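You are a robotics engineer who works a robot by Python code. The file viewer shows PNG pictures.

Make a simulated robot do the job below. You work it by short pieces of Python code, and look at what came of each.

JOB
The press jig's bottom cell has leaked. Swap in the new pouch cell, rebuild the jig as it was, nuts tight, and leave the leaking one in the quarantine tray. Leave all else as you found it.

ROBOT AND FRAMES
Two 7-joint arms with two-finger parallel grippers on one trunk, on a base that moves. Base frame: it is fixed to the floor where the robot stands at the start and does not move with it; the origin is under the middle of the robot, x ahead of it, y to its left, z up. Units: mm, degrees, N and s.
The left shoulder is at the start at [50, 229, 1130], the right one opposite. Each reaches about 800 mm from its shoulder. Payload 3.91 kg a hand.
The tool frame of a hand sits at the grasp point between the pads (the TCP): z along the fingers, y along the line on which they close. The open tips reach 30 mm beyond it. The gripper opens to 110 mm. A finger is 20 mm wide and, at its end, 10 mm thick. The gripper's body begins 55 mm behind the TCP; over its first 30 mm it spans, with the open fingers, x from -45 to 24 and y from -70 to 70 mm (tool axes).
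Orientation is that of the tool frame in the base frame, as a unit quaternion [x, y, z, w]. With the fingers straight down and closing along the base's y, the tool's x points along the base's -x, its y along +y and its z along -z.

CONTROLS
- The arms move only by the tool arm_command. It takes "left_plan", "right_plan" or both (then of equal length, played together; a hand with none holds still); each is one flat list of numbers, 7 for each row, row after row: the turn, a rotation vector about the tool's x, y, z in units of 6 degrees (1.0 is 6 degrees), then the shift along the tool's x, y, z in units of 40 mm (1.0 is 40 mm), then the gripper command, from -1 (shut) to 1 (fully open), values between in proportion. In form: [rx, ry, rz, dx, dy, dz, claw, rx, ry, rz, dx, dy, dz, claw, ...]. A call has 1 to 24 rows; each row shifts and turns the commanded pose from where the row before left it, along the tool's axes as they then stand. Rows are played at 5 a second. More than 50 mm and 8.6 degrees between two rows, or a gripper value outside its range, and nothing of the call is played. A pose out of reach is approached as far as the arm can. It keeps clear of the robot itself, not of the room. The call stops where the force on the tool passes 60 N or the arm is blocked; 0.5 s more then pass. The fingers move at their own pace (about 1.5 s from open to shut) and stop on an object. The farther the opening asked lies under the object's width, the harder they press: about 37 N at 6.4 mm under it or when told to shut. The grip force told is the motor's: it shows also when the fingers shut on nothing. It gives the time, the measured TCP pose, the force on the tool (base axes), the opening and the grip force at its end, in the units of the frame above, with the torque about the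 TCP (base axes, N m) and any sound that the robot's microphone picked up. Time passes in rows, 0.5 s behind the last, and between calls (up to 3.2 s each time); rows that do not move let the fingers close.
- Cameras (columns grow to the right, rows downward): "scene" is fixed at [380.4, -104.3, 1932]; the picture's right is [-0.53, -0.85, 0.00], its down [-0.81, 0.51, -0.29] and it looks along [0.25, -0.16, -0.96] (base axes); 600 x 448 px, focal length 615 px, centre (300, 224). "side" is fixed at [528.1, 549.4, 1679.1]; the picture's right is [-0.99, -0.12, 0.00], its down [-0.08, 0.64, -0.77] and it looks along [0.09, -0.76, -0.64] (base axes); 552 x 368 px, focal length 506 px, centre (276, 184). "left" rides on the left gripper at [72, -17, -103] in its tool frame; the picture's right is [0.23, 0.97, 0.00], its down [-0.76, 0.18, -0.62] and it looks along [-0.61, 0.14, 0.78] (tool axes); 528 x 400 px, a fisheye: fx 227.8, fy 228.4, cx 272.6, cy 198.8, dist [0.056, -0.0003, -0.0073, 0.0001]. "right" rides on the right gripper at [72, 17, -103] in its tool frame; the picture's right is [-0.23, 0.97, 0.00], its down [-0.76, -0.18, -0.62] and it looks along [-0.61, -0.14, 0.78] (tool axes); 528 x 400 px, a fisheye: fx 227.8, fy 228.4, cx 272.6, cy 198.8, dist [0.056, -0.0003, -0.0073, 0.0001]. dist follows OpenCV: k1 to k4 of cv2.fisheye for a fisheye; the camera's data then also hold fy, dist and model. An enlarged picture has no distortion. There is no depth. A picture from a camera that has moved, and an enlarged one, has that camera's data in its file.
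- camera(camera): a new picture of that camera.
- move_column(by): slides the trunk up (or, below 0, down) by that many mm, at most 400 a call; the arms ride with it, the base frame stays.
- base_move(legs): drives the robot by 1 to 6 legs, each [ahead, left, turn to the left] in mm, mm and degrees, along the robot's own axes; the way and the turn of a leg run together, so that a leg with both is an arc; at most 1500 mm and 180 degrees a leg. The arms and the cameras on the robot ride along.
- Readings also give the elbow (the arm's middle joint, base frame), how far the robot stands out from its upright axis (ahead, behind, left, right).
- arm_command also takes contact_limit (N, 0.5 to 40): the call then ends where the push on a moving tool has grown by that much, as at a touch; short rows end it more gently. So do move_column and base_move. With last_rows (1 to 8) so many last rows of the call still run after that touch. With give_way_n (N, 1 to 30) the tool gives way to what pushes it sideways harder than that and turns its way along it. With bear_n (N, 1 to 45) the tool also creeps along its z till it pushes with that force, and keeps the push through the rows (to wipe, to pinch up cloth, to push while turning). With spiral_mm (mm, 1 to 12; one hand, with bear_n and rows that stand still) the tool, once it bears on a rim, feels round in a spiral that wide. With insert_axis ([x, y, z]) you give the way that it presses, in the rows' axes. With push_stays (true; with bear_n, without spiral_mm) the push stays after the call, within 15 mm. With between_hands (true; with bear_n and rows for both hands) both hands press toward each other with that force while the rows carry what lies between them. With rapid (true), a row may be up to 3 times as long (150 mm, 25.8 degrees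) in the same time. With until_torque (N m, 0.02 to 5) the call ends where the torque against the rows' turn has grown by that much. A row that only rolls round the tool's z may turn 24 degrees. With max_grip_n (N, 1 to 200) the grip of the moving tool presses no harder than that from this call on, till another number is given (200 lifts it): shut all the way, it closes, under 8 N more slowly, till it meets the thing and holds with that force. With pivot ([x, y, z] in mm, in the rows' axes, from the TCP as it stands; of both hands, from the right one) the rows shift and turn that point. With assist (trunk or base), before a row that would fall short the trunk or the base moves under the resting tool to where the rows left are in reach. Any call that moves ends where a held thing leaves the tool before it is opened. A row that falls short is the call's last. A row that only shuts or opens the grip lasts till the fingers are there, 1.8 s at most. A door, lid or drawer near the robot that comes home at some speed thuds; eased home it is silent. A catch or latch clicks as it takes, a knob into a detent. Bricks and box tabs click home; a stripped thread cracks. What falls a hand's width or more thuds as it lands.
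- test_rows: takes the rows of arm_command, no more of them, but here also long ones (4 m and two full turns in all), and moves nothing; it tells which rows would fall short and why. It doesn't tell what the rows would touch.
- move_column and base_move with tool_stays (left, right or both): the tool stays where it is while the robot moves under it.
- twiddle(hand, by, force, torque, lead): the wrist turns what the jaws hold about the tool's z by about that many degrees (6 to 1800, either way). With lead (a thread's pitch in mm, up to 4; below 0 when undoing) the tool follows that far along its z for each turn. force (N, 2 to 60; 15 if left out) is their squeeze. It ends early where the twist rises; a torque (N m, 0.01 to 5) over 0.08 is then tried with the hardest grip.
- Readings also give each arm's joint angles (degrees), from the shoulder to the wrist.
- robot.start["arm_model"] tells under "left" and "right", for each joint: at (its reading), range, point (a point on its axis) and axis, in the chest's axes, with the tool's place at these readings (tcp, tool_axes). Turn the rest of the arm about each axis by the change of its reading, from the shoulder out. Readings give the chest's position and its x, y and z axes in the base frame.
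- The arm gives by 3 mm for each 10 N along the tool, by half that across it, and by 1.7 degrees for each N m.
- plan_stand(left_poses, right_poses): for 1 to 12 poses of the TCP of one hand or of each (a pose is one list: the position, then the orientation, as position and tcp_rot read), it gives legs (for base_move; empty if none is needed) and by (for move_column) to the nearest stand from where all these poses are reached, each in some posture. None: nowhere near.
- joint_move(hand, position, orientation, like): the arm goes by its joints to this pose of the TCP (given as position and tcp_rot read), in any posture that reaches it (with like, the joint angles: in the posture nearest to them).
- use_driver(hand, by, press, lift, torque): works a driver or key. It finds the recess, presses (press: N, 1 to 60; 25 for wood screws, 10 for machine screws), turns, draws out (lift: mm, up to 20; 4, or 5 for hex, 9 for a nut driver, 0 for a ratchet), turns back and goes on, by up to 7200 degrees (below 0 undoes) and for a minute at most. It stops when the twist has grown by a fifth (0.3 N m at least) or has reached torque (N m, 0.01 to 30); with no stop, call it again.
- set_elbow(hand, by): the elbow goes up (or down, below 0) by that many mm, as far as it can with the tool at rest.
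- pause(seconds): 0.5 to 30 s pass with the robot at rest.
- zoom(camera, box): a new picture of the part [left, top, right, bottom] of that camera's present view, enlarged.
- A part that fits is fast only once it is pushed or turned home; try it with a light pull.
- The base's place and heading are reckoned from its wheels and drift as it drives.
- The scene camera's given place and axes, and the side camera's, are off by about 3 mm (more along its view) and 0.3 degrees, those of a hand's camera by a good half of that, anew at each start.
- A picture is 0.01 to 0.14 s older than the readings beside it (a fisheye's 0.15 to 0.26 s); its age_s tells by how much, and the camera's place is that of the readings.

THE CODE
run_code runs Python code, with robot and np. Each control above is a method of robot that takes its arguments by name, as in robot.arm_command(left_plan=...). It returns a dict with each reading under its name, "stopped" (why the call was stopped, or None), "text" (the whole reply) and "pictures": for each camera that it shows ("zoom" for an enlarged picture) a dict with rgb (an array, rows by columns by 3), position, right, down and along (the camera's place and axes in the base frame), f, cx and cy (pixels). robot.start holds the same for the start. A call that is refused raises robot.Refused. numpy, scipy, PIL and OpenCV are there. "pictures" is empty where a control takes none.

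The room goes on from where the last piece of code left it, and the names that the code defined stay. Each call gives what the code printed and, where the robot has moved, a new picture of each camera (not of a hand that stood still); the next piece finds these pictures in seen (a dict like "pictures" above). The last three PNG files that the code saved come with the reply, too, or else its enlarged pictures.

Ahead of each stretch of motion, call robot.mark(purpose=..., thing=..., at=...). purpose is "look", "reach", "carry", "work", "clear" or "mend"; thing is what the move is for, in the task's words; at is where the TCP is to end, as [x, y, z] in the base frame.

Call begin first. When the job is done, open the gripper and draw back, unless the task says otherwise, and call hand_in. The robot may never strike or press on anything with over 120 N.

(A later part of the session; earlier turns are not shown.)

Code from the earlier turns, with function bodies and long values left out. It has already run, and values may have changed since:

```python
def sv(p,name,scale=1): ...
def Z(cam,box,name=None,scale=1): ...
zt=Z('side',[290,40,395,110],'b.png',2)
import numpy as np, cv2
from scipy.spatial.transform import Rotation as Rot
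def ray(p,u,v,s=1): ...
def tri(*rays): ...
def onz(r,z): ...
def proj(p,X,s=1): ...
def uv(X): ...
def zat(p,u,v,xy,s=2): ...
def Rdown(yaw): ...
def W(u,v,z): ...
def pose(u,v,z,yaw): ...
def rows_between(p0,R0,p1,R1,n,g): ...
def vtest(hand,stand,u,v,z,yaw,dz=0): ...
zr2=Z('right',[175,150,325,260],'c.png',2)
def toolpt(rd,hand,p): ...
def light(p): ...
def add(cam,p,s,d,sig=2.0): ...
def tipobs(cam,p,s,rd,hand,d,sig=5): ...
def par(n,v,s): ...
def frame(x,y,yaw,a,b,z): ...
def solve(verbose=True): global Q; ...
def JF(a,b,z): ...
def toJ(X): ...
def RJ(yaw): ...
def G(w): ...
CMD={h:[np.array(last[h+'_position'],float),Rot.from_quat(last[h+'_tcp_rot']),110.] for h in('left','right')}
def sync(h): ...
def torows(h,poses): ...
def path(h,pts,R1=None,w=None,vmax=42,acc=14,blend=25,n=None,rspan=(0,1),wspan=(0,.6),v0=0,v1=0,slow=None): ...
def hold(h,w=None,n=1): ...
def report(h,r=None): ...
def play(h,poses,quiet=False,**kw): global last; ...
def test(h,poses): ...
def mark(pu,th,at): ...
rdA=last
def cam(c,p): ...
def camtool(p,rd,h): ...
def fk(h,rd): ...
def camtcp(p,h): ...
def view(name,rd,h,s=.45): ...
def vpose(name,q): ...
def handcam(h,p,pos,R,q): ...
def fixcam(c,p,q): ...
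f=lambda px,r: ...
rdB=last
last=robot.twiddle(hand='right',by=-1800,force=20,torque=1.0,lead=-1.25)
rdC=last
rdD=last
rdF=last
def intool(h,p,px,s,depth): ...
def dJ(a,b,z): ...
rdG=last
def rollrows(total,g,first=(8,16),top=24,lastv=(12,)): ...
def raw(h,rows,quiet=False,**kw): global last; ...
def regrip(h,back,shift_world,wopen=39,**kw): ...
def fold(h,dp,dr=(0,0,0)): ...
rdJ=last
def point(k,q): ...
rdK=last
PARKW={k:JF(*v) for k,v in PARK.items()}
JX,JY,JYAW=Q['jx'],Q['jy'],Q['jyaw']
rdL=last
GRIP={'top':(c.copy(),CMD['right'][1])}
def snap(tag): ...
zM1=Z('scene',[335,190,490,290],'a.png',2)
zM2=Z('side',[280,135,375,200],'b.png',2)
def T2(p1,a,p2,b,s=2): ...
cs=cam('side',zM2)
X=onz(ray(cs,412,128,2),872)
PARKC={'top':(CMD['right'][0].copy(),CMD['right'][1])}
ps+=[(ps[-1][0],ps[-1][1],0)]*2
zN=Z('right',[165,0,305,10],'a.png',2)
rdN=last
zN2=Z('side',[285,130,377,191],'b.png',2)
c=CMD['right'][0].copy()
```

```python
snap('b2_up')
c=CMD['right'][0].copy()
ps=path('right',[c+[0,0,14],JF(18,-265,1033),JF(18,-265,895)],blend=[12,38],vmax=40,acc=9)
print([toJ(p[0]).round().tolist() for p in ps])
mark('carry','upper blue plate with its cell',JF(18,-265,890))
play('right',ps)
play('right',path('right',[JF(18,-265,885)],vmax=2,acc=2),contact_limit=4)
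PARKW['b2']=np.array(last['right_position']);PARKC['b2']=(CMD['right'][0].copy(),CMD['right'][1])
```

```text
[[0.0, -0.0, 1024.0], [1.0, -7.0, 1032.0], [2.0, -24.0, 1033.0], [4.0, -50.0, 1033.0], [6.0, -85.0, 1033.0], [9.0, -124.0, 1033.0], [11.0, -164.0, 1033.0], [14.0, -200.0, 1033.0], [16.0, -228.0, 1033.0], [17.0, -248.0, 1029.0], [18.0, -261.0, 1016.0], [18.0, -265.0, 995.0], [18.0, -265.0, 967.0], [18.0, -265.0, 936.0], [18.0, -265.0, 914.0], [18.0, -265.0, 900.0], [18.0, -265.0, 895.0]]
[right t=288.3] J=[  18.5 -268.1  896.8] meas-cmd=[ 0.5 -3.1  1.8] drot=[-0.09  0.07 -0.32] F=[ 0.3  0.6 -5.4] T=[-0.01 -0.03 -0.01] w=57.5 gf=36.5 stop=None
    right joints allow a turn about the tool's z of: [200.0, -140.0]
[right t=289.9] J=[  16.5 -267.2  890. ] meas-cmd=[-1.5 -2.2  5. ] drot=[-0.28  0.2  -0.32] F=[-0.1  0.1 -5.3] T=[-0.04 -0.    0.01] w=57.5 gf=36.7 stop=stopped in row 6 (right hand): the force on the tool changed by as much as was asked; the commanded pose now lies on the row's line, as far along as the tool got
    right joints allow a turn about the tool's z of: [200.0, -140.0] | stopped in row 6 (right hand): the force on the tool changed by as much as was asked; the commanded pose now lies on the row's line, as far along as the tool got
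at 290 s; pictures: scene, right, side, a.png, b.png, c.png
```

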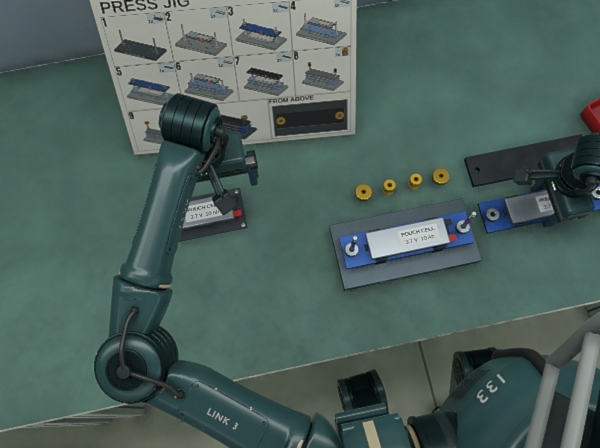

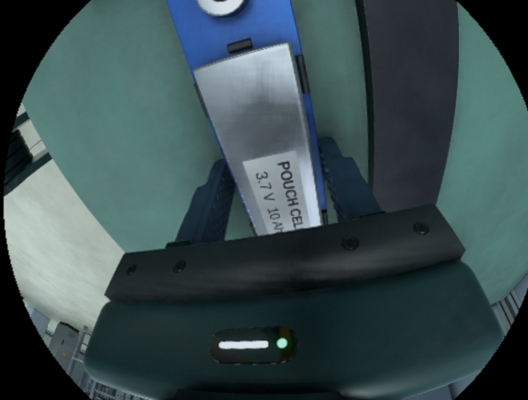

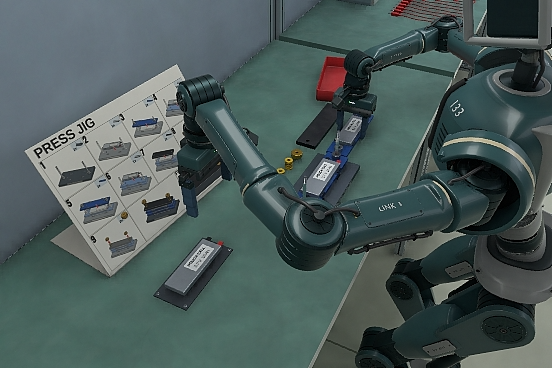

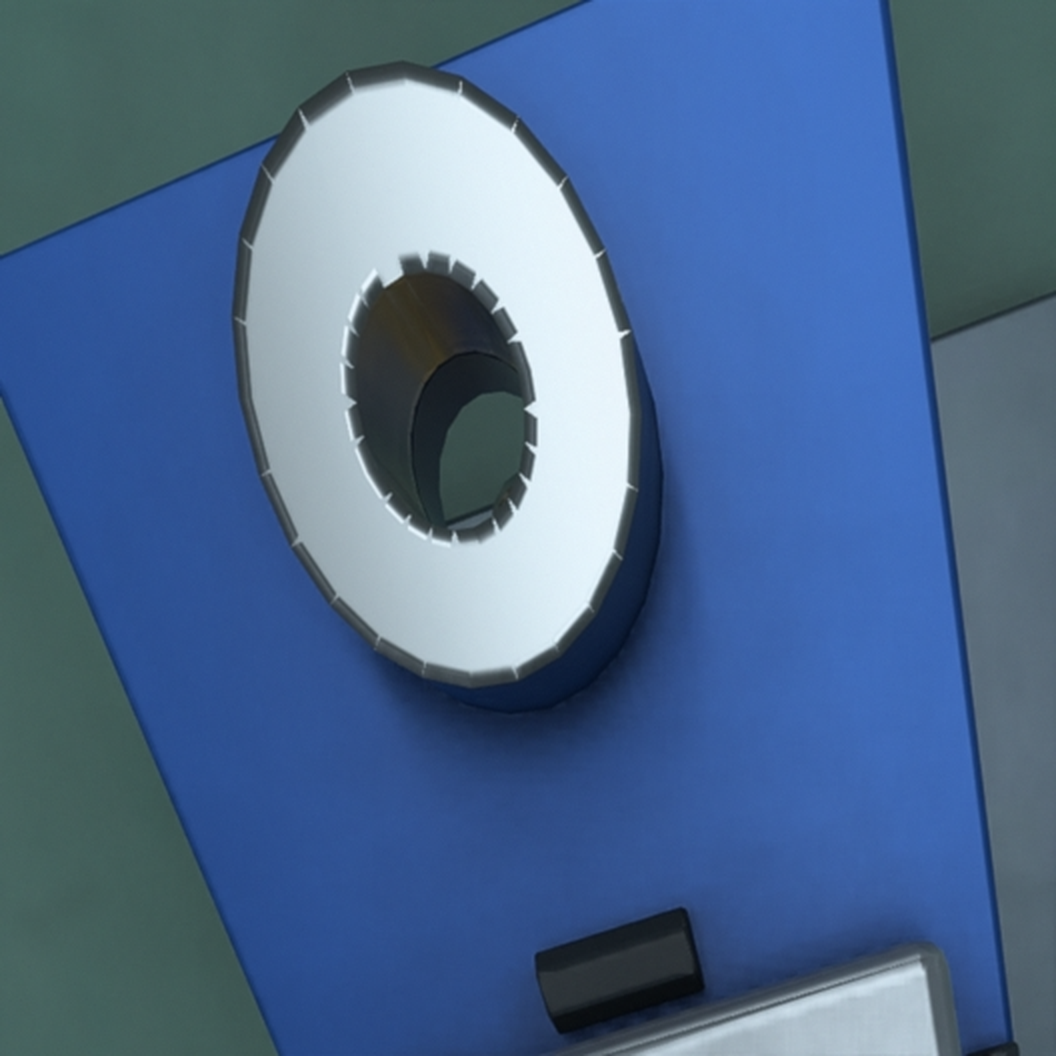

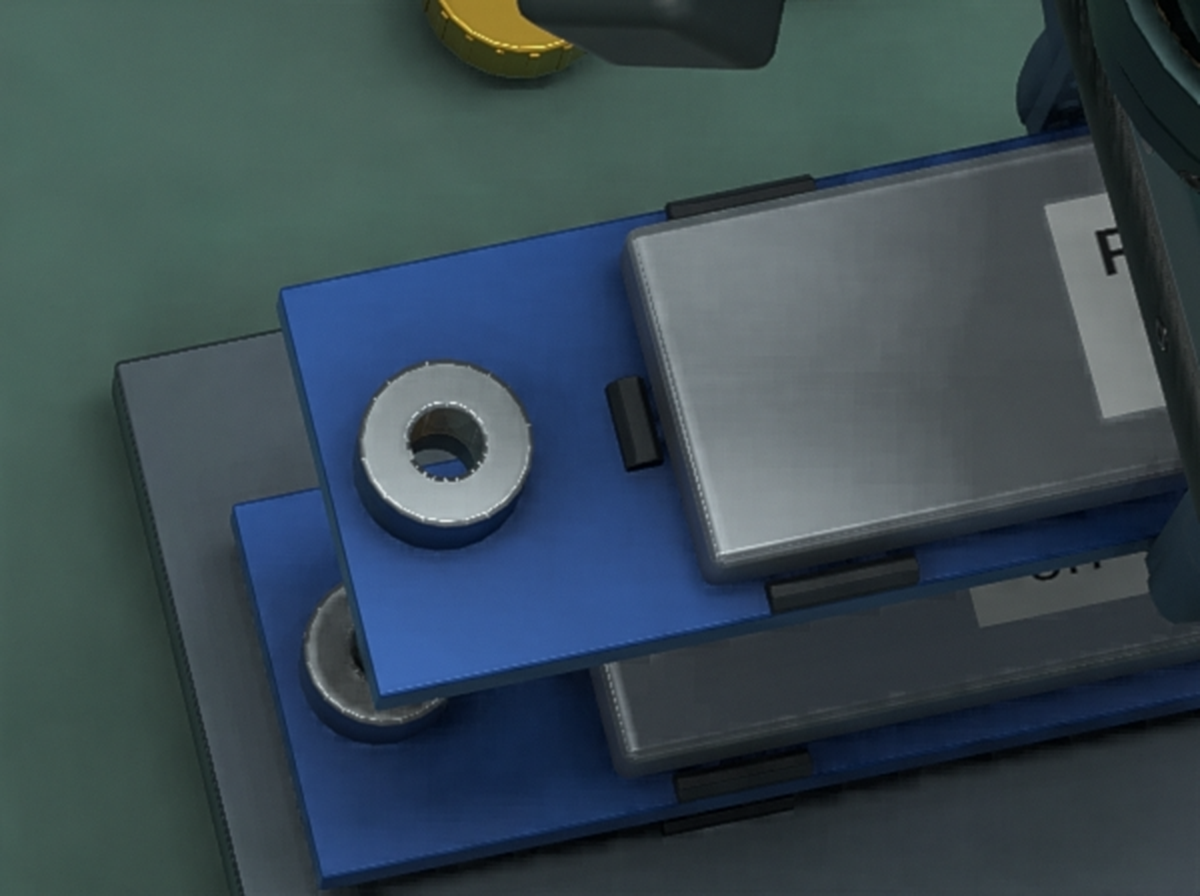

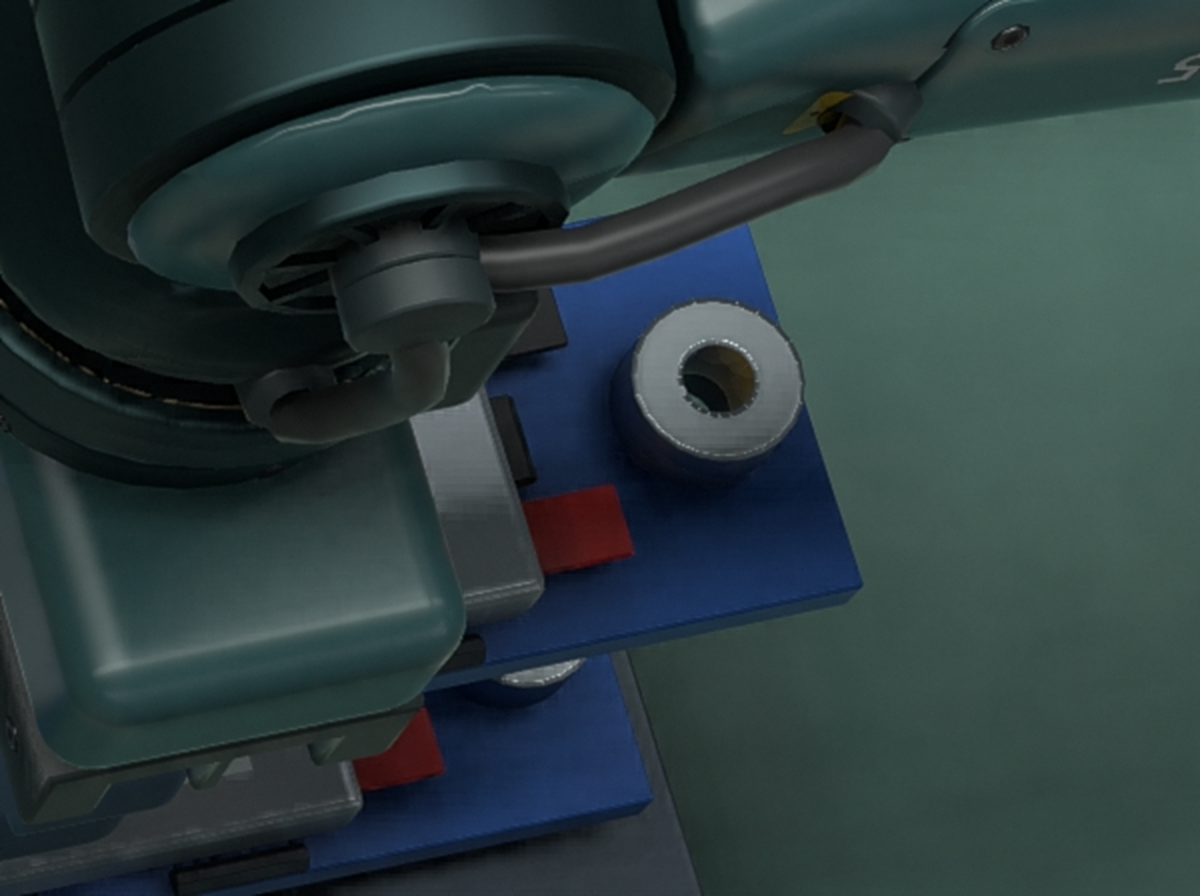

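```python
CMD['right'][0][2]=890.0;PARKC['b2'][0][2]=890.0
ps=hold('right',74,1);CMD['right'][2]=74
c=CMD['right'][0].copy()
ps+=path('right',[[c[0],c[1],1035],JF(0.2,0.5,1035),JF(0.2,0.5,918.0)],RJ(-90+.3),blend=[75,55],vmax=45,acc=12,slow=(0,30,14))
ps+=[(ps[-1][0],ps[-1][1],0)]*2
print(len(ps), [toJ(p[0]).round().tolist() for p in ps])
mark('reach','lower blue plate with its cell',ps[-1][0])
play('right',ps,max_grip_n=200)
zO=Z('right',[165,0,305,10],'a.png',2);rdO=last
zO2=Z('side',[285,130,377,191],'b.png',2)
```

```text
22 [[18.0, -265.0, 890.0], [18.0, -265.0, 896.0], [18.0, -265.0, 915.0], [18.0, -265.0, 945.0], [18.0, -264.0, 977.0], [17.0, -257.0, 1001.0], [17.0, -243.0, 1020.0], [15.0, -221.0, 1031.0], [13.0, -193.0, 1035.0], [11.0, -155.0, 1035.0], [8.0, -111.0, 1035.0], [5.0, -69.0, 1035.0], [3.0, -38.0, 1034.0], [1.0, -16.0, 1023.0], [0.0, -3.0, 1005.0], [0.0, 0.0, 977.0], [0.0, 0.0, 953.0], [0.0, 0.0, 938.0], [0.0, 0.0, 924.0], [0.0, 0.0, 918.0], [0.0, 0.0, 918.0], [0.0, 0.0, 918.0]]
[right t=295.4] J=[  0.4  -0.3 916.3] meas-cmd=[ 0.2 -0.8 -1.7] drot=[-0.06  0.32  0.1 ] F=[ 0.5 -0.6 -0.4] T=[ 0.03  0.04 -0.01] w=57.5 gf=36.9 stop=None
    right joints allow a turn about the tool's z of: [170.0, -170.0]
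at 295 s; pictures: scene, right, side, a.png, b.png
```

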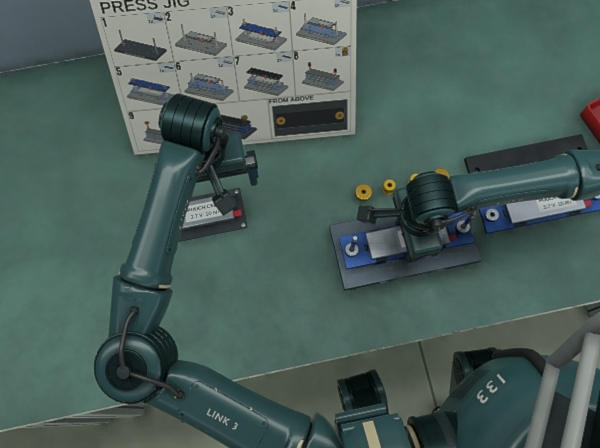

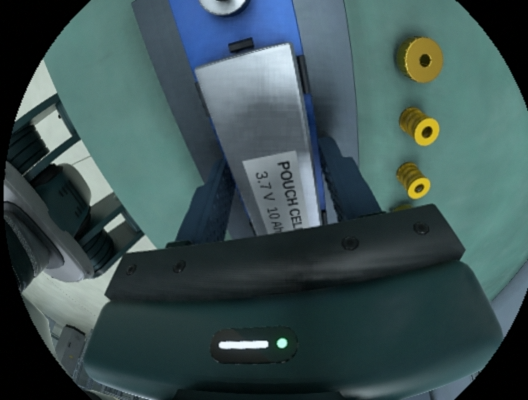

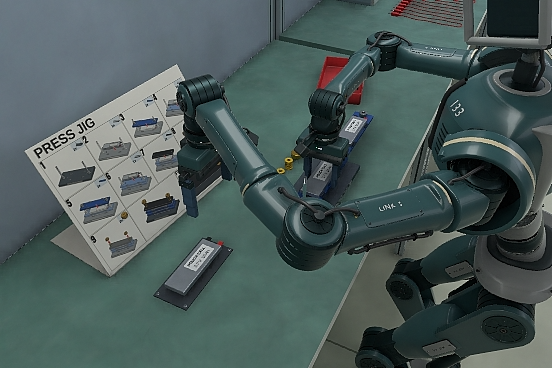

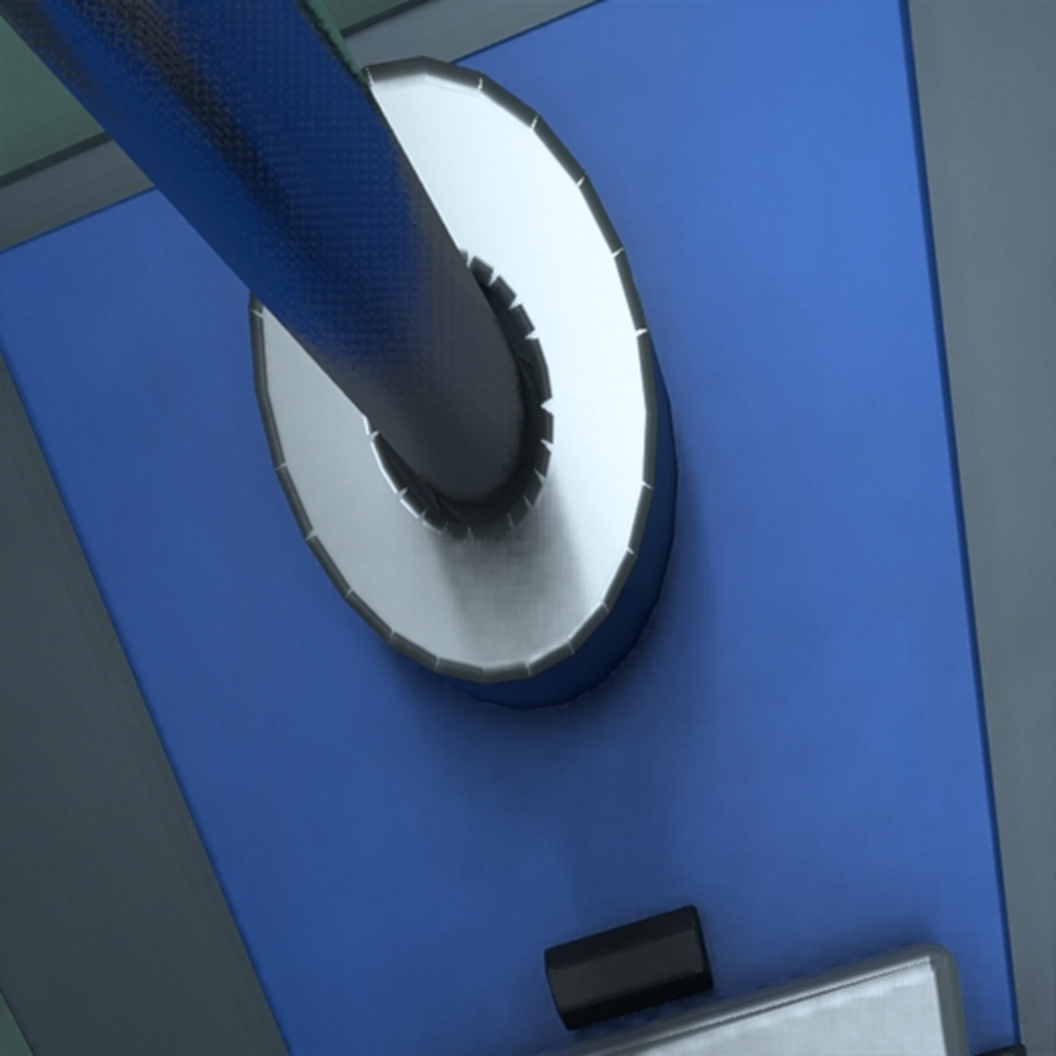

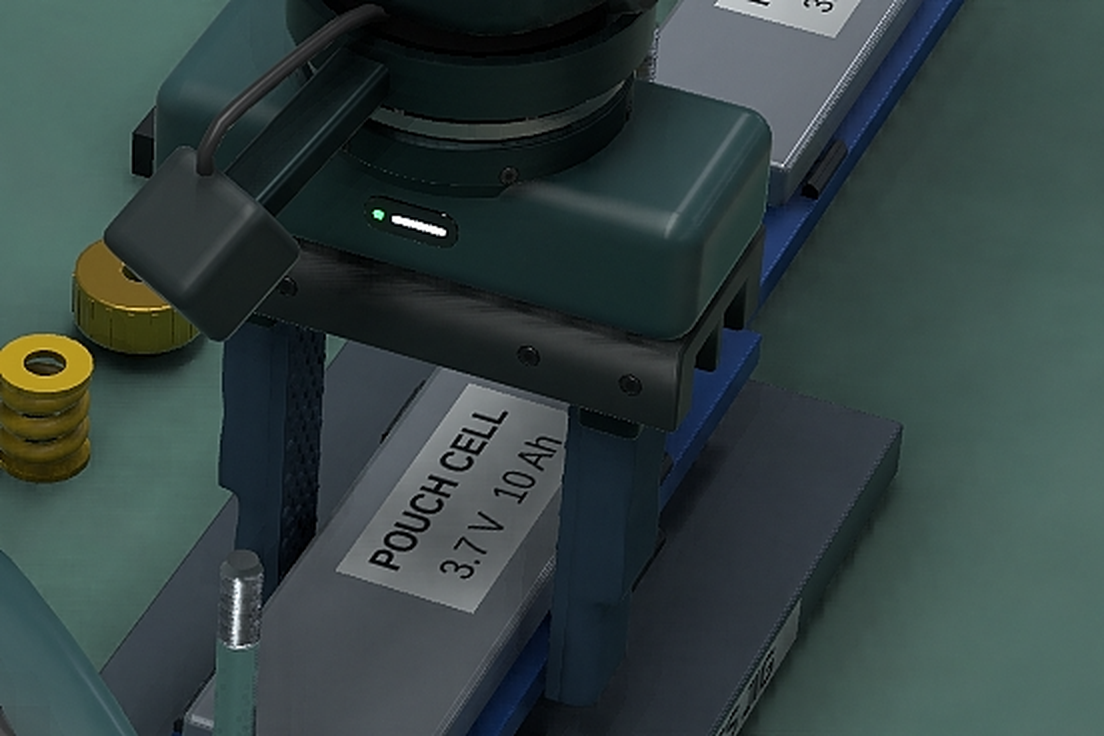

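```python
fold('right',(0,-.3,-1.6),(0,0.15,0.1))
c=CMD['right'][0].copy();GRIP['b1']=(c.copy(),CMD['right'][1])
mark('carry','lower blue plate with its cell',JF(-74,-265,890))
R1=Rot.from_euler('z',-.35,degrees=True)*CMD['right'][1]
play('right',path('right',[c+[0,0,103]],R1,vmax=12,acc=4,rspan=(0,.2)))
```

```text
[right t=298.2] J=[   2.6   -0.5 1020. ] meas-cmd=[ 2.4 -0.7  0.6] drot=[-0.06  0.17 -0.22] F=[ 0.1  0.3 -4.1] T=[ 0.01 -0.02  0.01] w=57.5 gf=36.7 stop=None
    right joints allow a turn about the tool's z of: [220.0, -170.0]
at 298 s; pictures: scene, right, side
```

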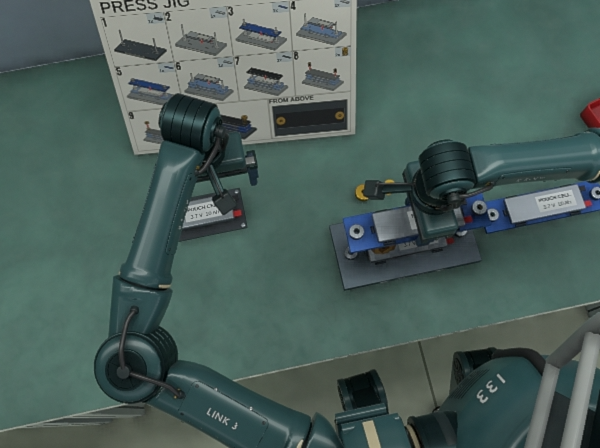

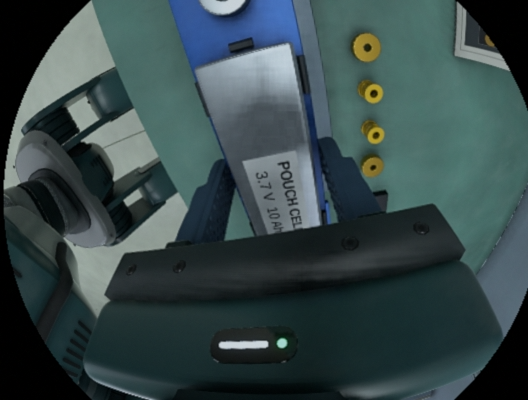

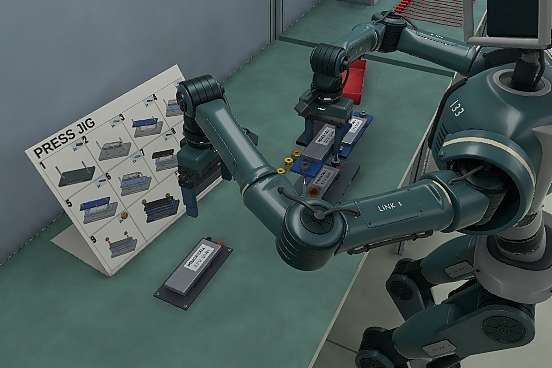

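```python
snap('b1_up')
c=CMD['right'][0].copy()
ps=path('right',[c+[0,0,14],JF(-74,-265,1033),JF(-74,-265,895)],blend=[12,60],vmax=40,acc=9)
mark('carry','lower blue plate with its cell',JF(-74,-265,890))
play('right',ps)
play('right',path('right',[JF(-74,-265,885)],vmax=2,acc=2),contact_limit=4)
PARKW['b1']=np.array(last['right_position']);PARKC['b1']=(CMD['right'][0].copy(),CMD['right'][1])
zP1=Z('scene',[335,195,490,295],'b.png',2)
zP2=Z('side',[280,140,375,205],'c.png',2)
```

```text
[right t=302.1] J=[ -74.4 -265.7  895.3] meas-cmd=[-0.4 -0.7  0.3] drot=[-0.06  0.17 -0.22] F=[ 0.2 -1.  -4.9] T=[ 0.   -0.01  0.02] w=57.5 gf=37.7 stop=None
    right joints allow a turn about the tool's z of: [190.0, -150.0]
[right t=303.8] J=[ -73.4 -266.8  890.3] meas-cmd=[ 0.6 -1.8  5.3] drot=[-0.06  0.17 -0.22] F=[ 0.2  0.6 -4.2] T=[-0.01  0.02 -0.03] w=57.5 gf=37.1 stop=stopped in row 6 (right hand): the force on the tool changed by as much as was asked; the commanded pose now lies on the row's line, as far along as the tool got
    right joints allow a turn about the tool's z of: [190.0, -150.0] | stopped in row 6 (right hand): the force on the tool changed by as much as was asked; the commanded pose now lies on the row's line, as far along as the tool got
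at 304 s; pictures: scene, right, side, a.png, b.png, c.png
```

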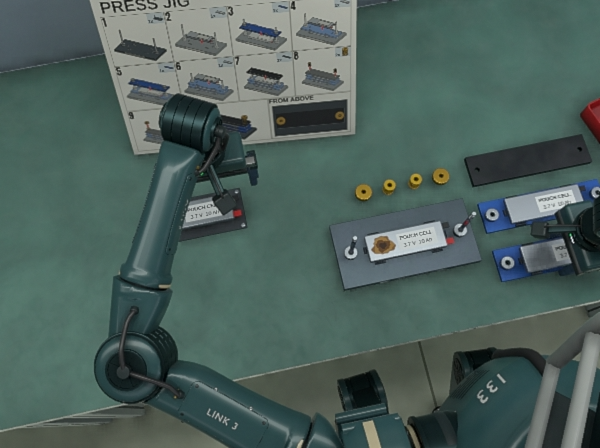

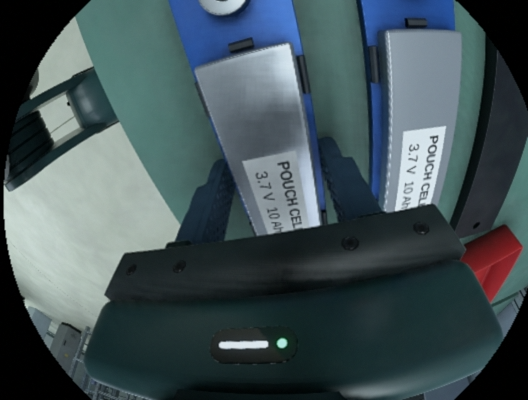

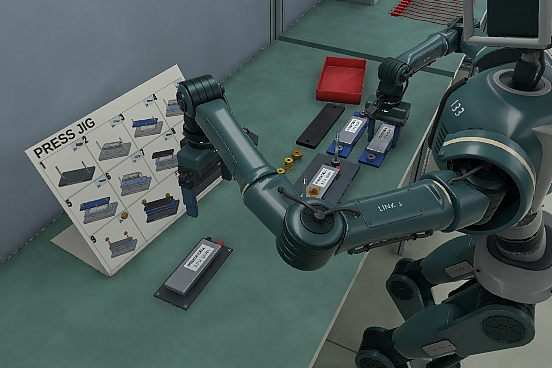

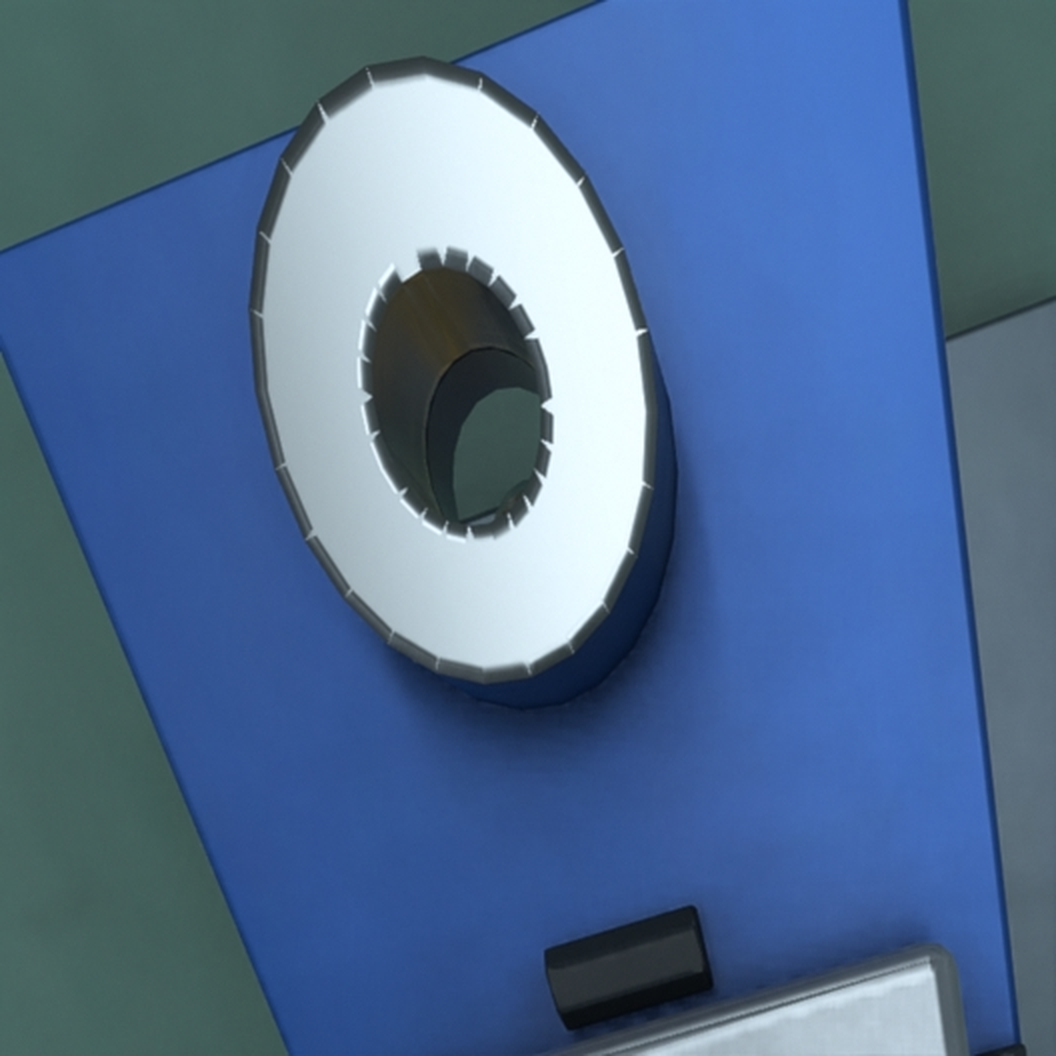

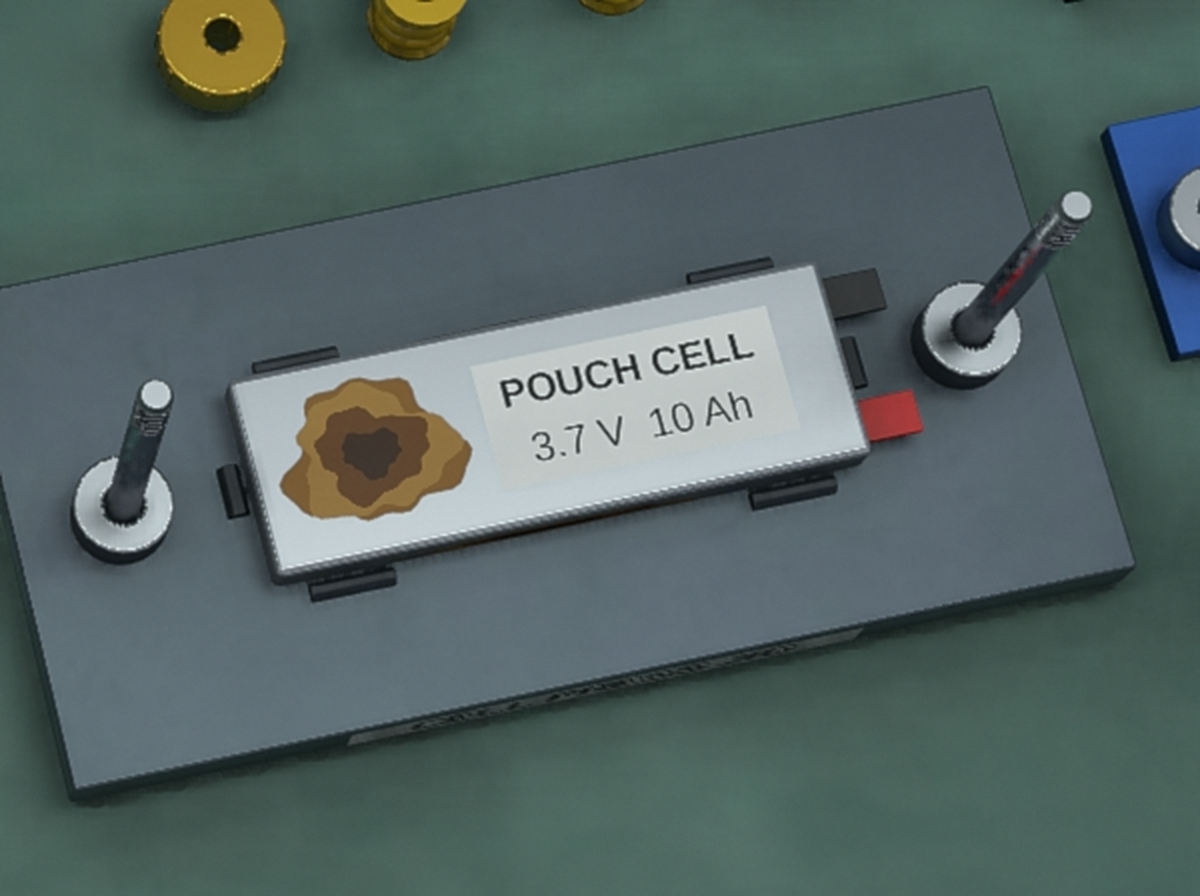

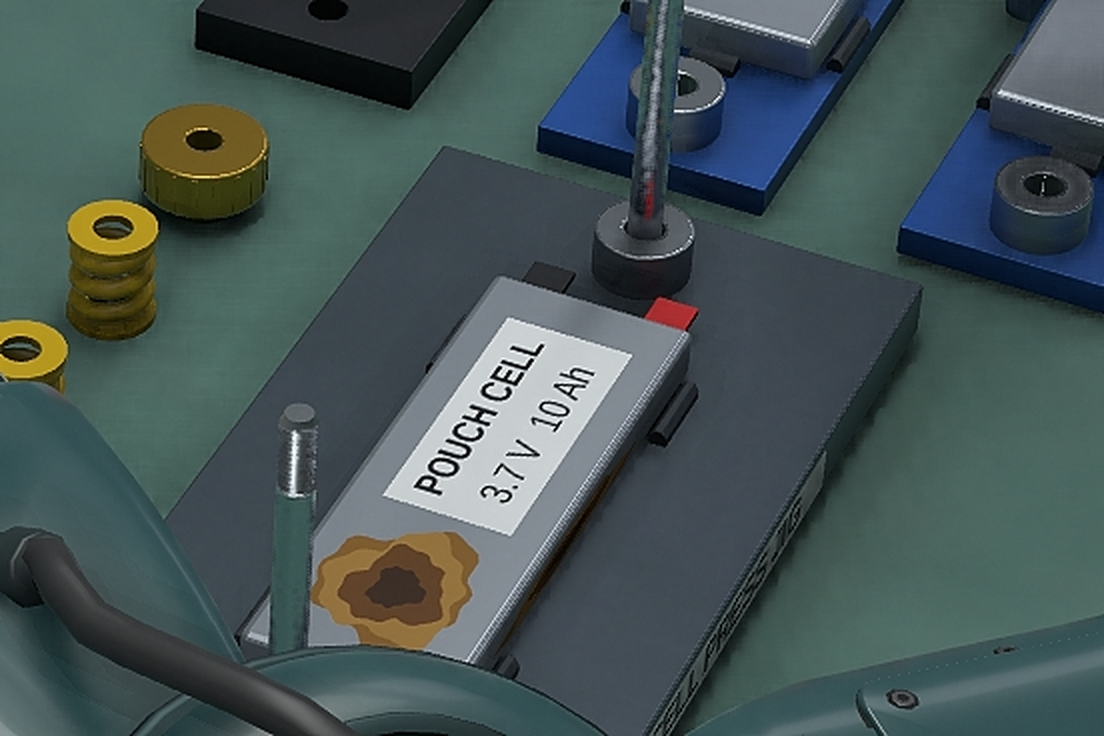

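```python
cs=cam('side',zt)
for z in (897,900,903):
    c4=np.array([toJ(onz(ray(cs,*px,2),z)) for px in [(277,524),(755,575),(809,209),(379,170)]]);print(z,c4.round(1).tolist(),c4.mean(0))
print('bottom',[toJ(onz(ray(cs,*px,2),860)) for px in [(275,632),(738,683)]])
print('near-left rim',toJ(tri(ray(cs,747,569,2),ray(cam('r0',zr2),726,428,2))[0]))
print('floor',[toJ(onz(ray(cs,*px,2),863)) for px in [(386,275),(778,314)]])
cc=frame(Q['cx'],Q['cy'],Q['cyaw'],0,0,Q['zc']);print('new cell',toJ(cc),Q['cyaw']-JYAW, 'left',toJ(last['left_position']))
for n,a,b in [('lab3',(800,430),(632,354)),('lab4',(766,305),(508,317)),('lab1',(471,366),(383,496)),('red1',(912,389),(659,297)),('red2',(923,431),(699,308))]:
    print(n,*T2(zP1,a,zP2,b))
```

```text
897 [[184.6, -399.8, 897.0], [48.2, -435.3, 897.0], [112.0, -668.8, 897.0], [248.1, -631.8, 897.0]] [ 148.24 -533.93  897.  ]
900 [[182.6, -394.7, 900.0], [46.7, -430.2, 900.0], [110.3, -662.8, 900.0], [245.9, -625.9, 900.0]] [ 146.38 -528.41  900.  ]
903 [[180.6, -389.7, 903.0], [45.3, -425.0, 903.0], [108.6, -656.8, 903.0], [243.7, -620.0, 903.0]] [ 144.53 -522.89  903.  ]
bottom [array([ 183.73, -401.  ,  860.  ]), array([  49.5 , -435.95,  860.  ])]
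near-left rim [  50.24 -432.85  899.85]
floor [array([ 241.2 , -626.86,  863.  ]), array([ 115.35, -659.41,  863.  ])]
new cell [130.15 360.39 885.93] 0.015017214469224882 left [ 112.04  303.25 1064.1 ]
lab3 [-15.11 -54.42 888.37] 0.24
lab4 [ 15.21 -55.12 887.71] 0.03
lab1 [ 15.24  14.73 887.22] 0.03
red1 [-10.03 -83.97 882.36] 0.09
red2 [-20.12 -83.39 883.06] 0.13
at 304 s; pictures: none, as the robot has not moved
```

```python
CMD['right'][0][2]=890.0;PARKC['b1'][0][2]=890.0
ps=hold('right',74,1);CMD['right'][2]=74
c=CMD['right'][0].copy()
ps+=path('right',[[c[0],c[1],1035],JF(0,0.8,1035),JF(0,0.8,908.5)],RJ(-90),w=62,blend=[75,55],vmax=45,acc=12,slow=(0,30,14),wspan=(.3,.6))
ps+=[(ps[-1][0],ps[-1][1],0)]*2
print(len(ps), [toJ(p[0]).round().tolist() for p in ps])
mark('reach','leaking cell',ps[-1][0])
play('right',ps,max_grip_n=14)
zQ=Z('right',[150,0,400,200],'a.png',2);rdQ=last
zQ2=Z('side',[285,130,377,191],'b.png',2)
c=CMD['right'][0].copy()
ps=path('right',[c+[0,0,135],JF(143,-520,1040),JF(143,-520,900)],RJ(-75),blend=[35,90],vmax=48,acc=12,rspan=(.35,.8))
print(len(ps),test('right',ps))
```

```text
23 [[-74.0, -265.0, 890.0], [-74.0, -265.0, 896.0], [-74.0, -265.0, 913.0], [-74.0, -265.0, 942.0], [-74.0, -264.0, 974.0], [-72.0, -258.0, 999.0], [-69.0, -246.0, 1018.0], [-63.0, -227.0, 1029.0], [-56.0, -201.0, 1035.0], [-47.0, -167.0, 1035.0], [-35.0, -126.0, 1035.0], [-24.0, -84.0, 1035.0], [-14.0, -49.0, 1035.0], [-7.0, -24.0, 1030.0], [-2.0, -8.0, 1015.0], [-0.0, 0.0, 993.0], [0.0, 1.0, 963.0], [0.0, 1.0, 942.0], [0.0, 1.0, 928.0], [0.0, 1.0, 915.0], [0.0, 1.0, 908.0], [0.0, 1.0, 908.0], [0.0, 1.0, 908.0]]
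[right t=310.5] J=[  1.1   0.1 906.7] meas-cmd=[ 1.1 -0.7 -1.8] drot=[-0.23 -0.12 -0.43] F=[-0.5 -0.7  0.3] T=[ 0.   -0.04  0.01] w=48.0 gf=10.6 stop=None
    right joints allow a turn about the tool's z of: [170.0, -170.0]
23 every row is in reach
at 310 s; pictures: scene, right, side, a.png, b.png
```

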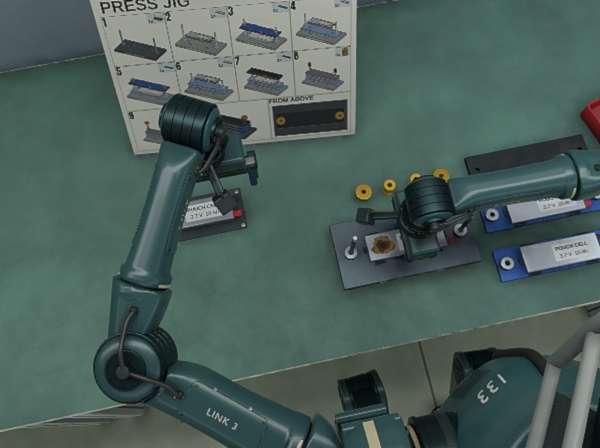

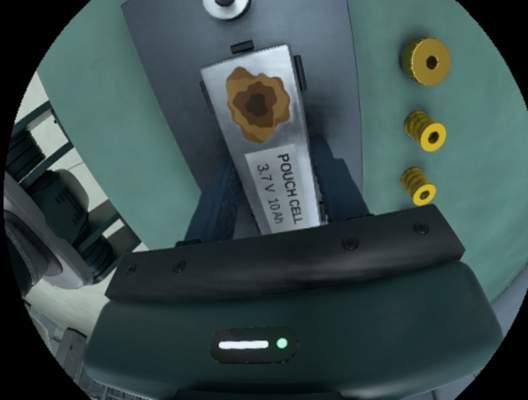

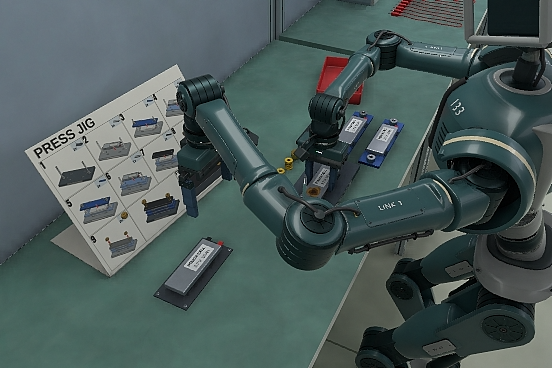

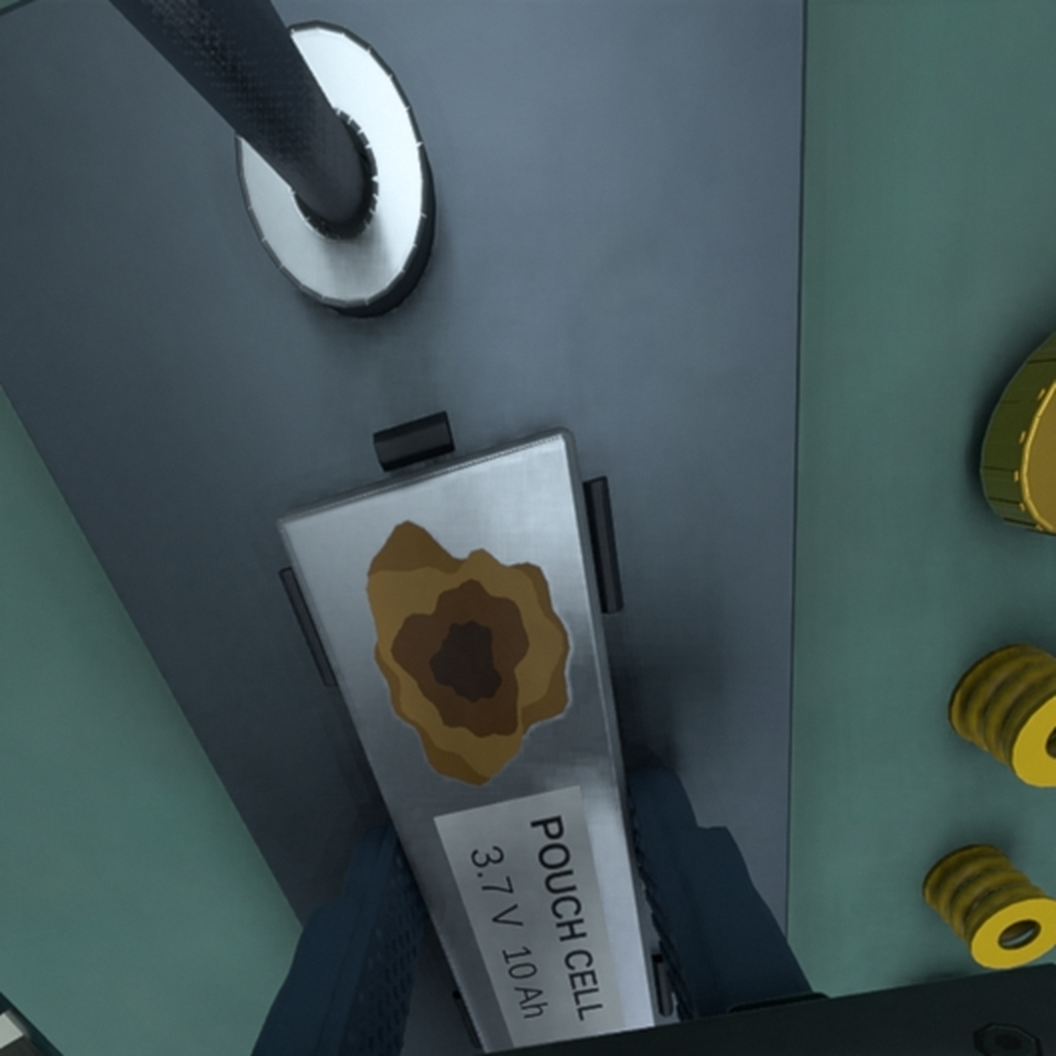

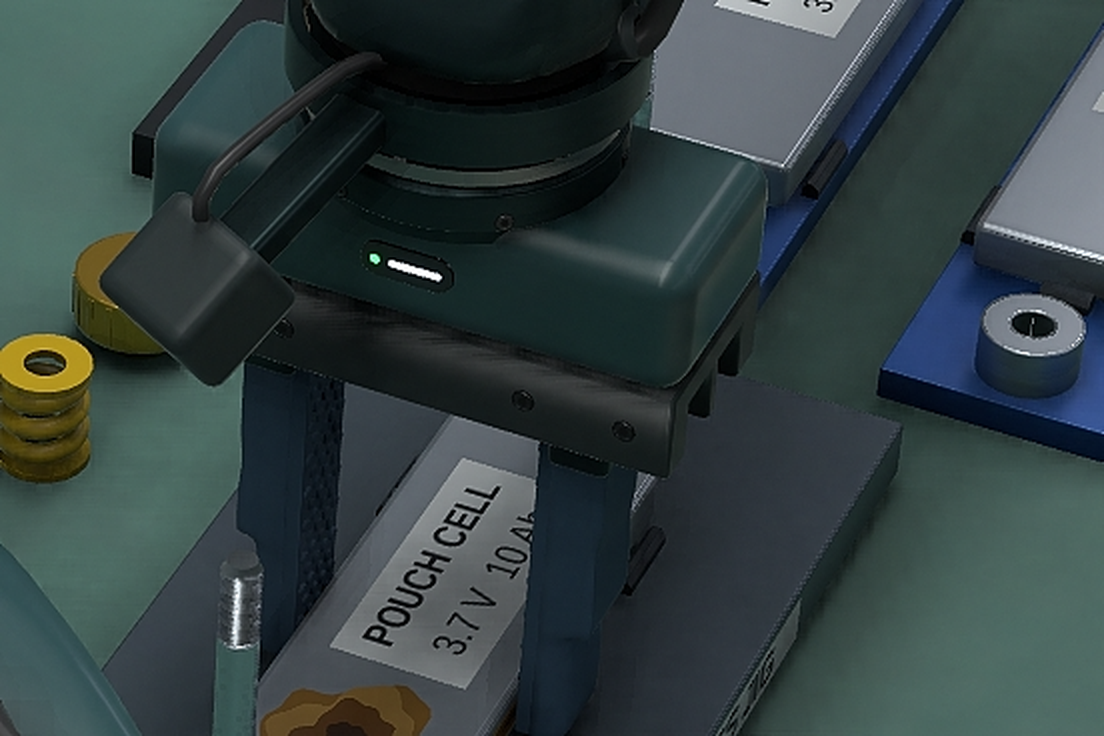

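```python
fold('right',(0.5,-.4,-1.2),(-.1,0,-.2))
c=CMD['right'][0].copy()
ps=path('right',[c+[0,0,142],JF(143,-520,1045),JF(143,-520,903)],RJ(-75),blend=[35,90],vmax=49,acc=13,rspan=(.35,.8))
print(len(ps),[toJ(p[0]).round().tolist() for p in ps])
mark('carry','leaking cell',JF(143,-520,895))
play('right',ps)
play('right',path('right',[JF(143,-520,888)],vmax=2.5,acc=2),contact_limit=3)
zR=Z('side',[290,40,395,110],'a.png',2)
```

```text
23 [[1.0, 0.0, 914.0], [1.0, 0.0, 932.0], [1.0, 0.0, 963.0], [1.0, 0.0, 1002.0], [1.0, -2.0, 1032.0], [5.0, -18.0, 1047.0], [13.0, -47.0, 1049.0], [25.0, -88.0, 1049.0], [37.0, -133.0, 1048.0], [50.0, -179.0, 1048.0], [62.0, -225.0, 1047.0], [75.0, -270.0, 1047.0], [87.0, -316.0, 1047.0], [100.0, -361.0, 1046.0], [112.0, -407.0, 1046.0], [123.0, -448.0, 1045.0], [132.0, -479.0, 1037.0], [138.0, -501.0, 1019.0], [142.0, -515.0, 993.0], [143.0, -520.0, 959.0], [143.0, -520.0, 928.0], [143.0, -520.0, 910.0], [143.0, -520.0, 903.0]]
[right t=315.5] J=[ 141.5 -519.8  904.3] meas-cmd=[-1.5  0.2  1.3] drot=[-0.15 -0.05  0.16] F=[-0.   0.3 -0.8] T=[-0.   -0.02 -0.02] w=48.0 gf=10.8 stop=None
    right joints allow a turn about the tool's z of: [270.0, -70.0]
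[right t=317.3] J=[ 142.4 -520.   895.8] meas-cmd=[-0.6 -0.   7.8] drot=[ 0.1  -0.05 -0.01] F=[-0.4 -0.9  1. ] T=[-0.05 -0.08  0.02] w=48.0 gf=10.8 stop=stopped in row 6 (right hand): the force on the tool changed by as much as was asked; the commanded pose now lies on the row's line, as far along as the tool got
    right joints allow a turn about the tool's z of: [270.0, -70.0] | stopped in row 6 (right hand): the force on the tool changed by as much as was asked; the commanded pose now lies on the row's line, as far along as the tool got
at 317 s; pictures: scene, right, side, a.png
```

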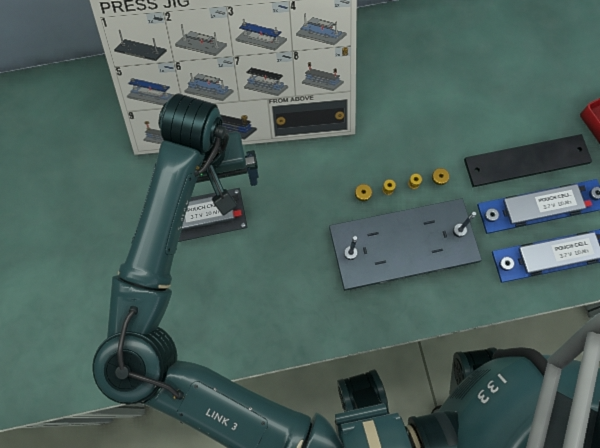

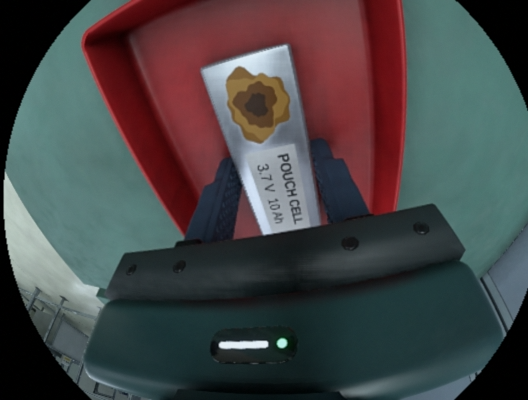

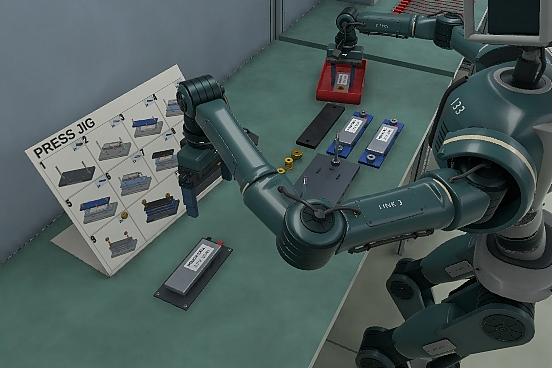

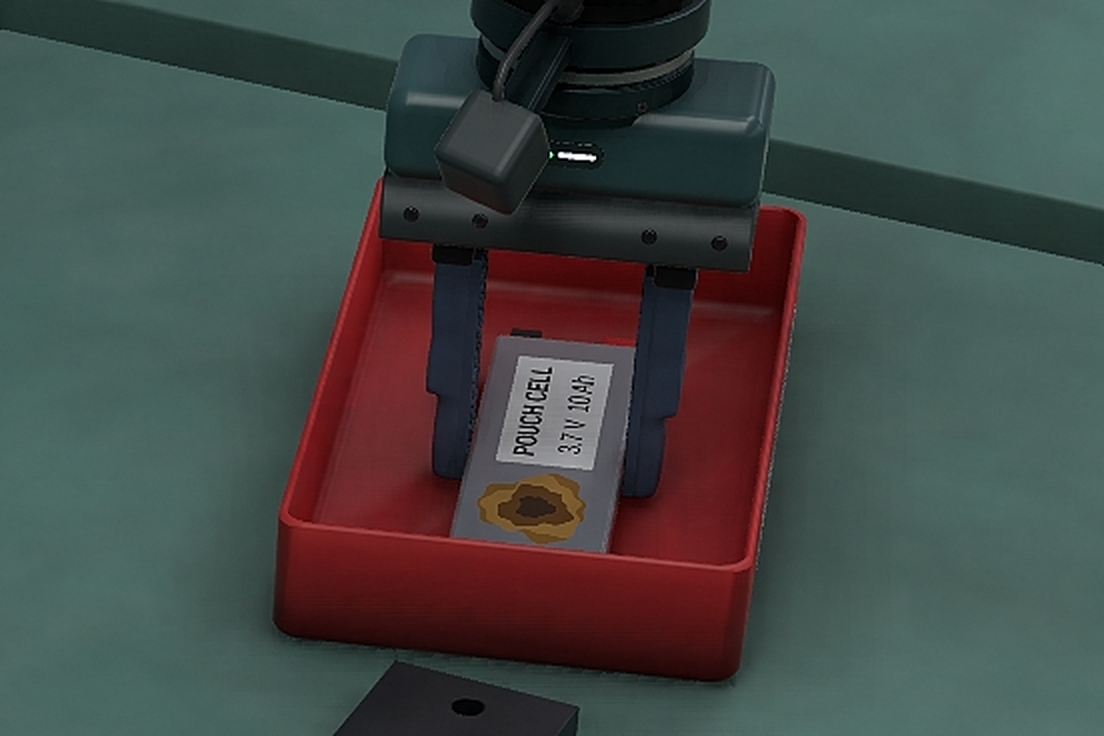

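```python
CMD['right'][0][2]=895.4
ps=hold('right',64,1);CMD['right'][2]=64
c=CMD['right'][0].copy()
ps+=path('right',[c+[0,0,75]],acc=12)
mark('clear','leaking cell',ps[-1][0])
play('right',ps)
# left: start pose from the mean of its readings
LP=np.mean([rd['left_position'] for rd in (rdA,rdB,rdC,rdD,rdF,rdG,rdJ,rdK,rdL,rdN,rdO,rdQ,last)],0)
CMD['left']=[LP,Rot.from_quat(np.mean([rd['left_tcp_rot'] for rd in (rdA,rdB,rdC,rdD,rdF,rdG,rdJ,rdK,rdL,rdN,rdO,rdQ,last)],0)),110.]
print(toJ(LP))
ps=path('left',[JF(130.15,360.4,1010),JF(130.15,360.4,935)],RJ(90),w=66,blend=40,vmax=30,acc=8,rspan=(0,.9))
print(len(ps),test('left',ps))
mark('reach','new pouch cell',JF(130.15,360.4,906))
play('left',ps);print(last['left_joint angles'])
```

```text
[right t=319.2] J=[ 143.2 -521.7  969.3] meas-cmd=[ 0.2 -1.7 -1.1] drot=[ 0.1  -0.05 -0.01] F=[ 0.5 -0.1  0.4] T=[ 0.02  0.01 -0.01] w=63.6 gf=0.0 stop=None
    right joints allow a turn about the tool's z of: [270.0, -70.0]
[ 111.96  304.2  1065.39]
15 every row is in reach
[left t=322.5] J=[129.3 359.8 933.9] meas-cmd=[-0.8 -0.6 -1.1] drot=[-0.03  0.16  0.15] F=[0.3 0.1 0.6] T=[-0.    0.03  0.  ] w=66.1 gf=0.1 stop=None
    left joints allow a turn about the tool's z of: [100.0, -240.0]
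[82.5, 59.2, -80.8, 78.1, -94.2, 92.0, -70.9]
at 323 s; pictures: scene, right, left, side
```

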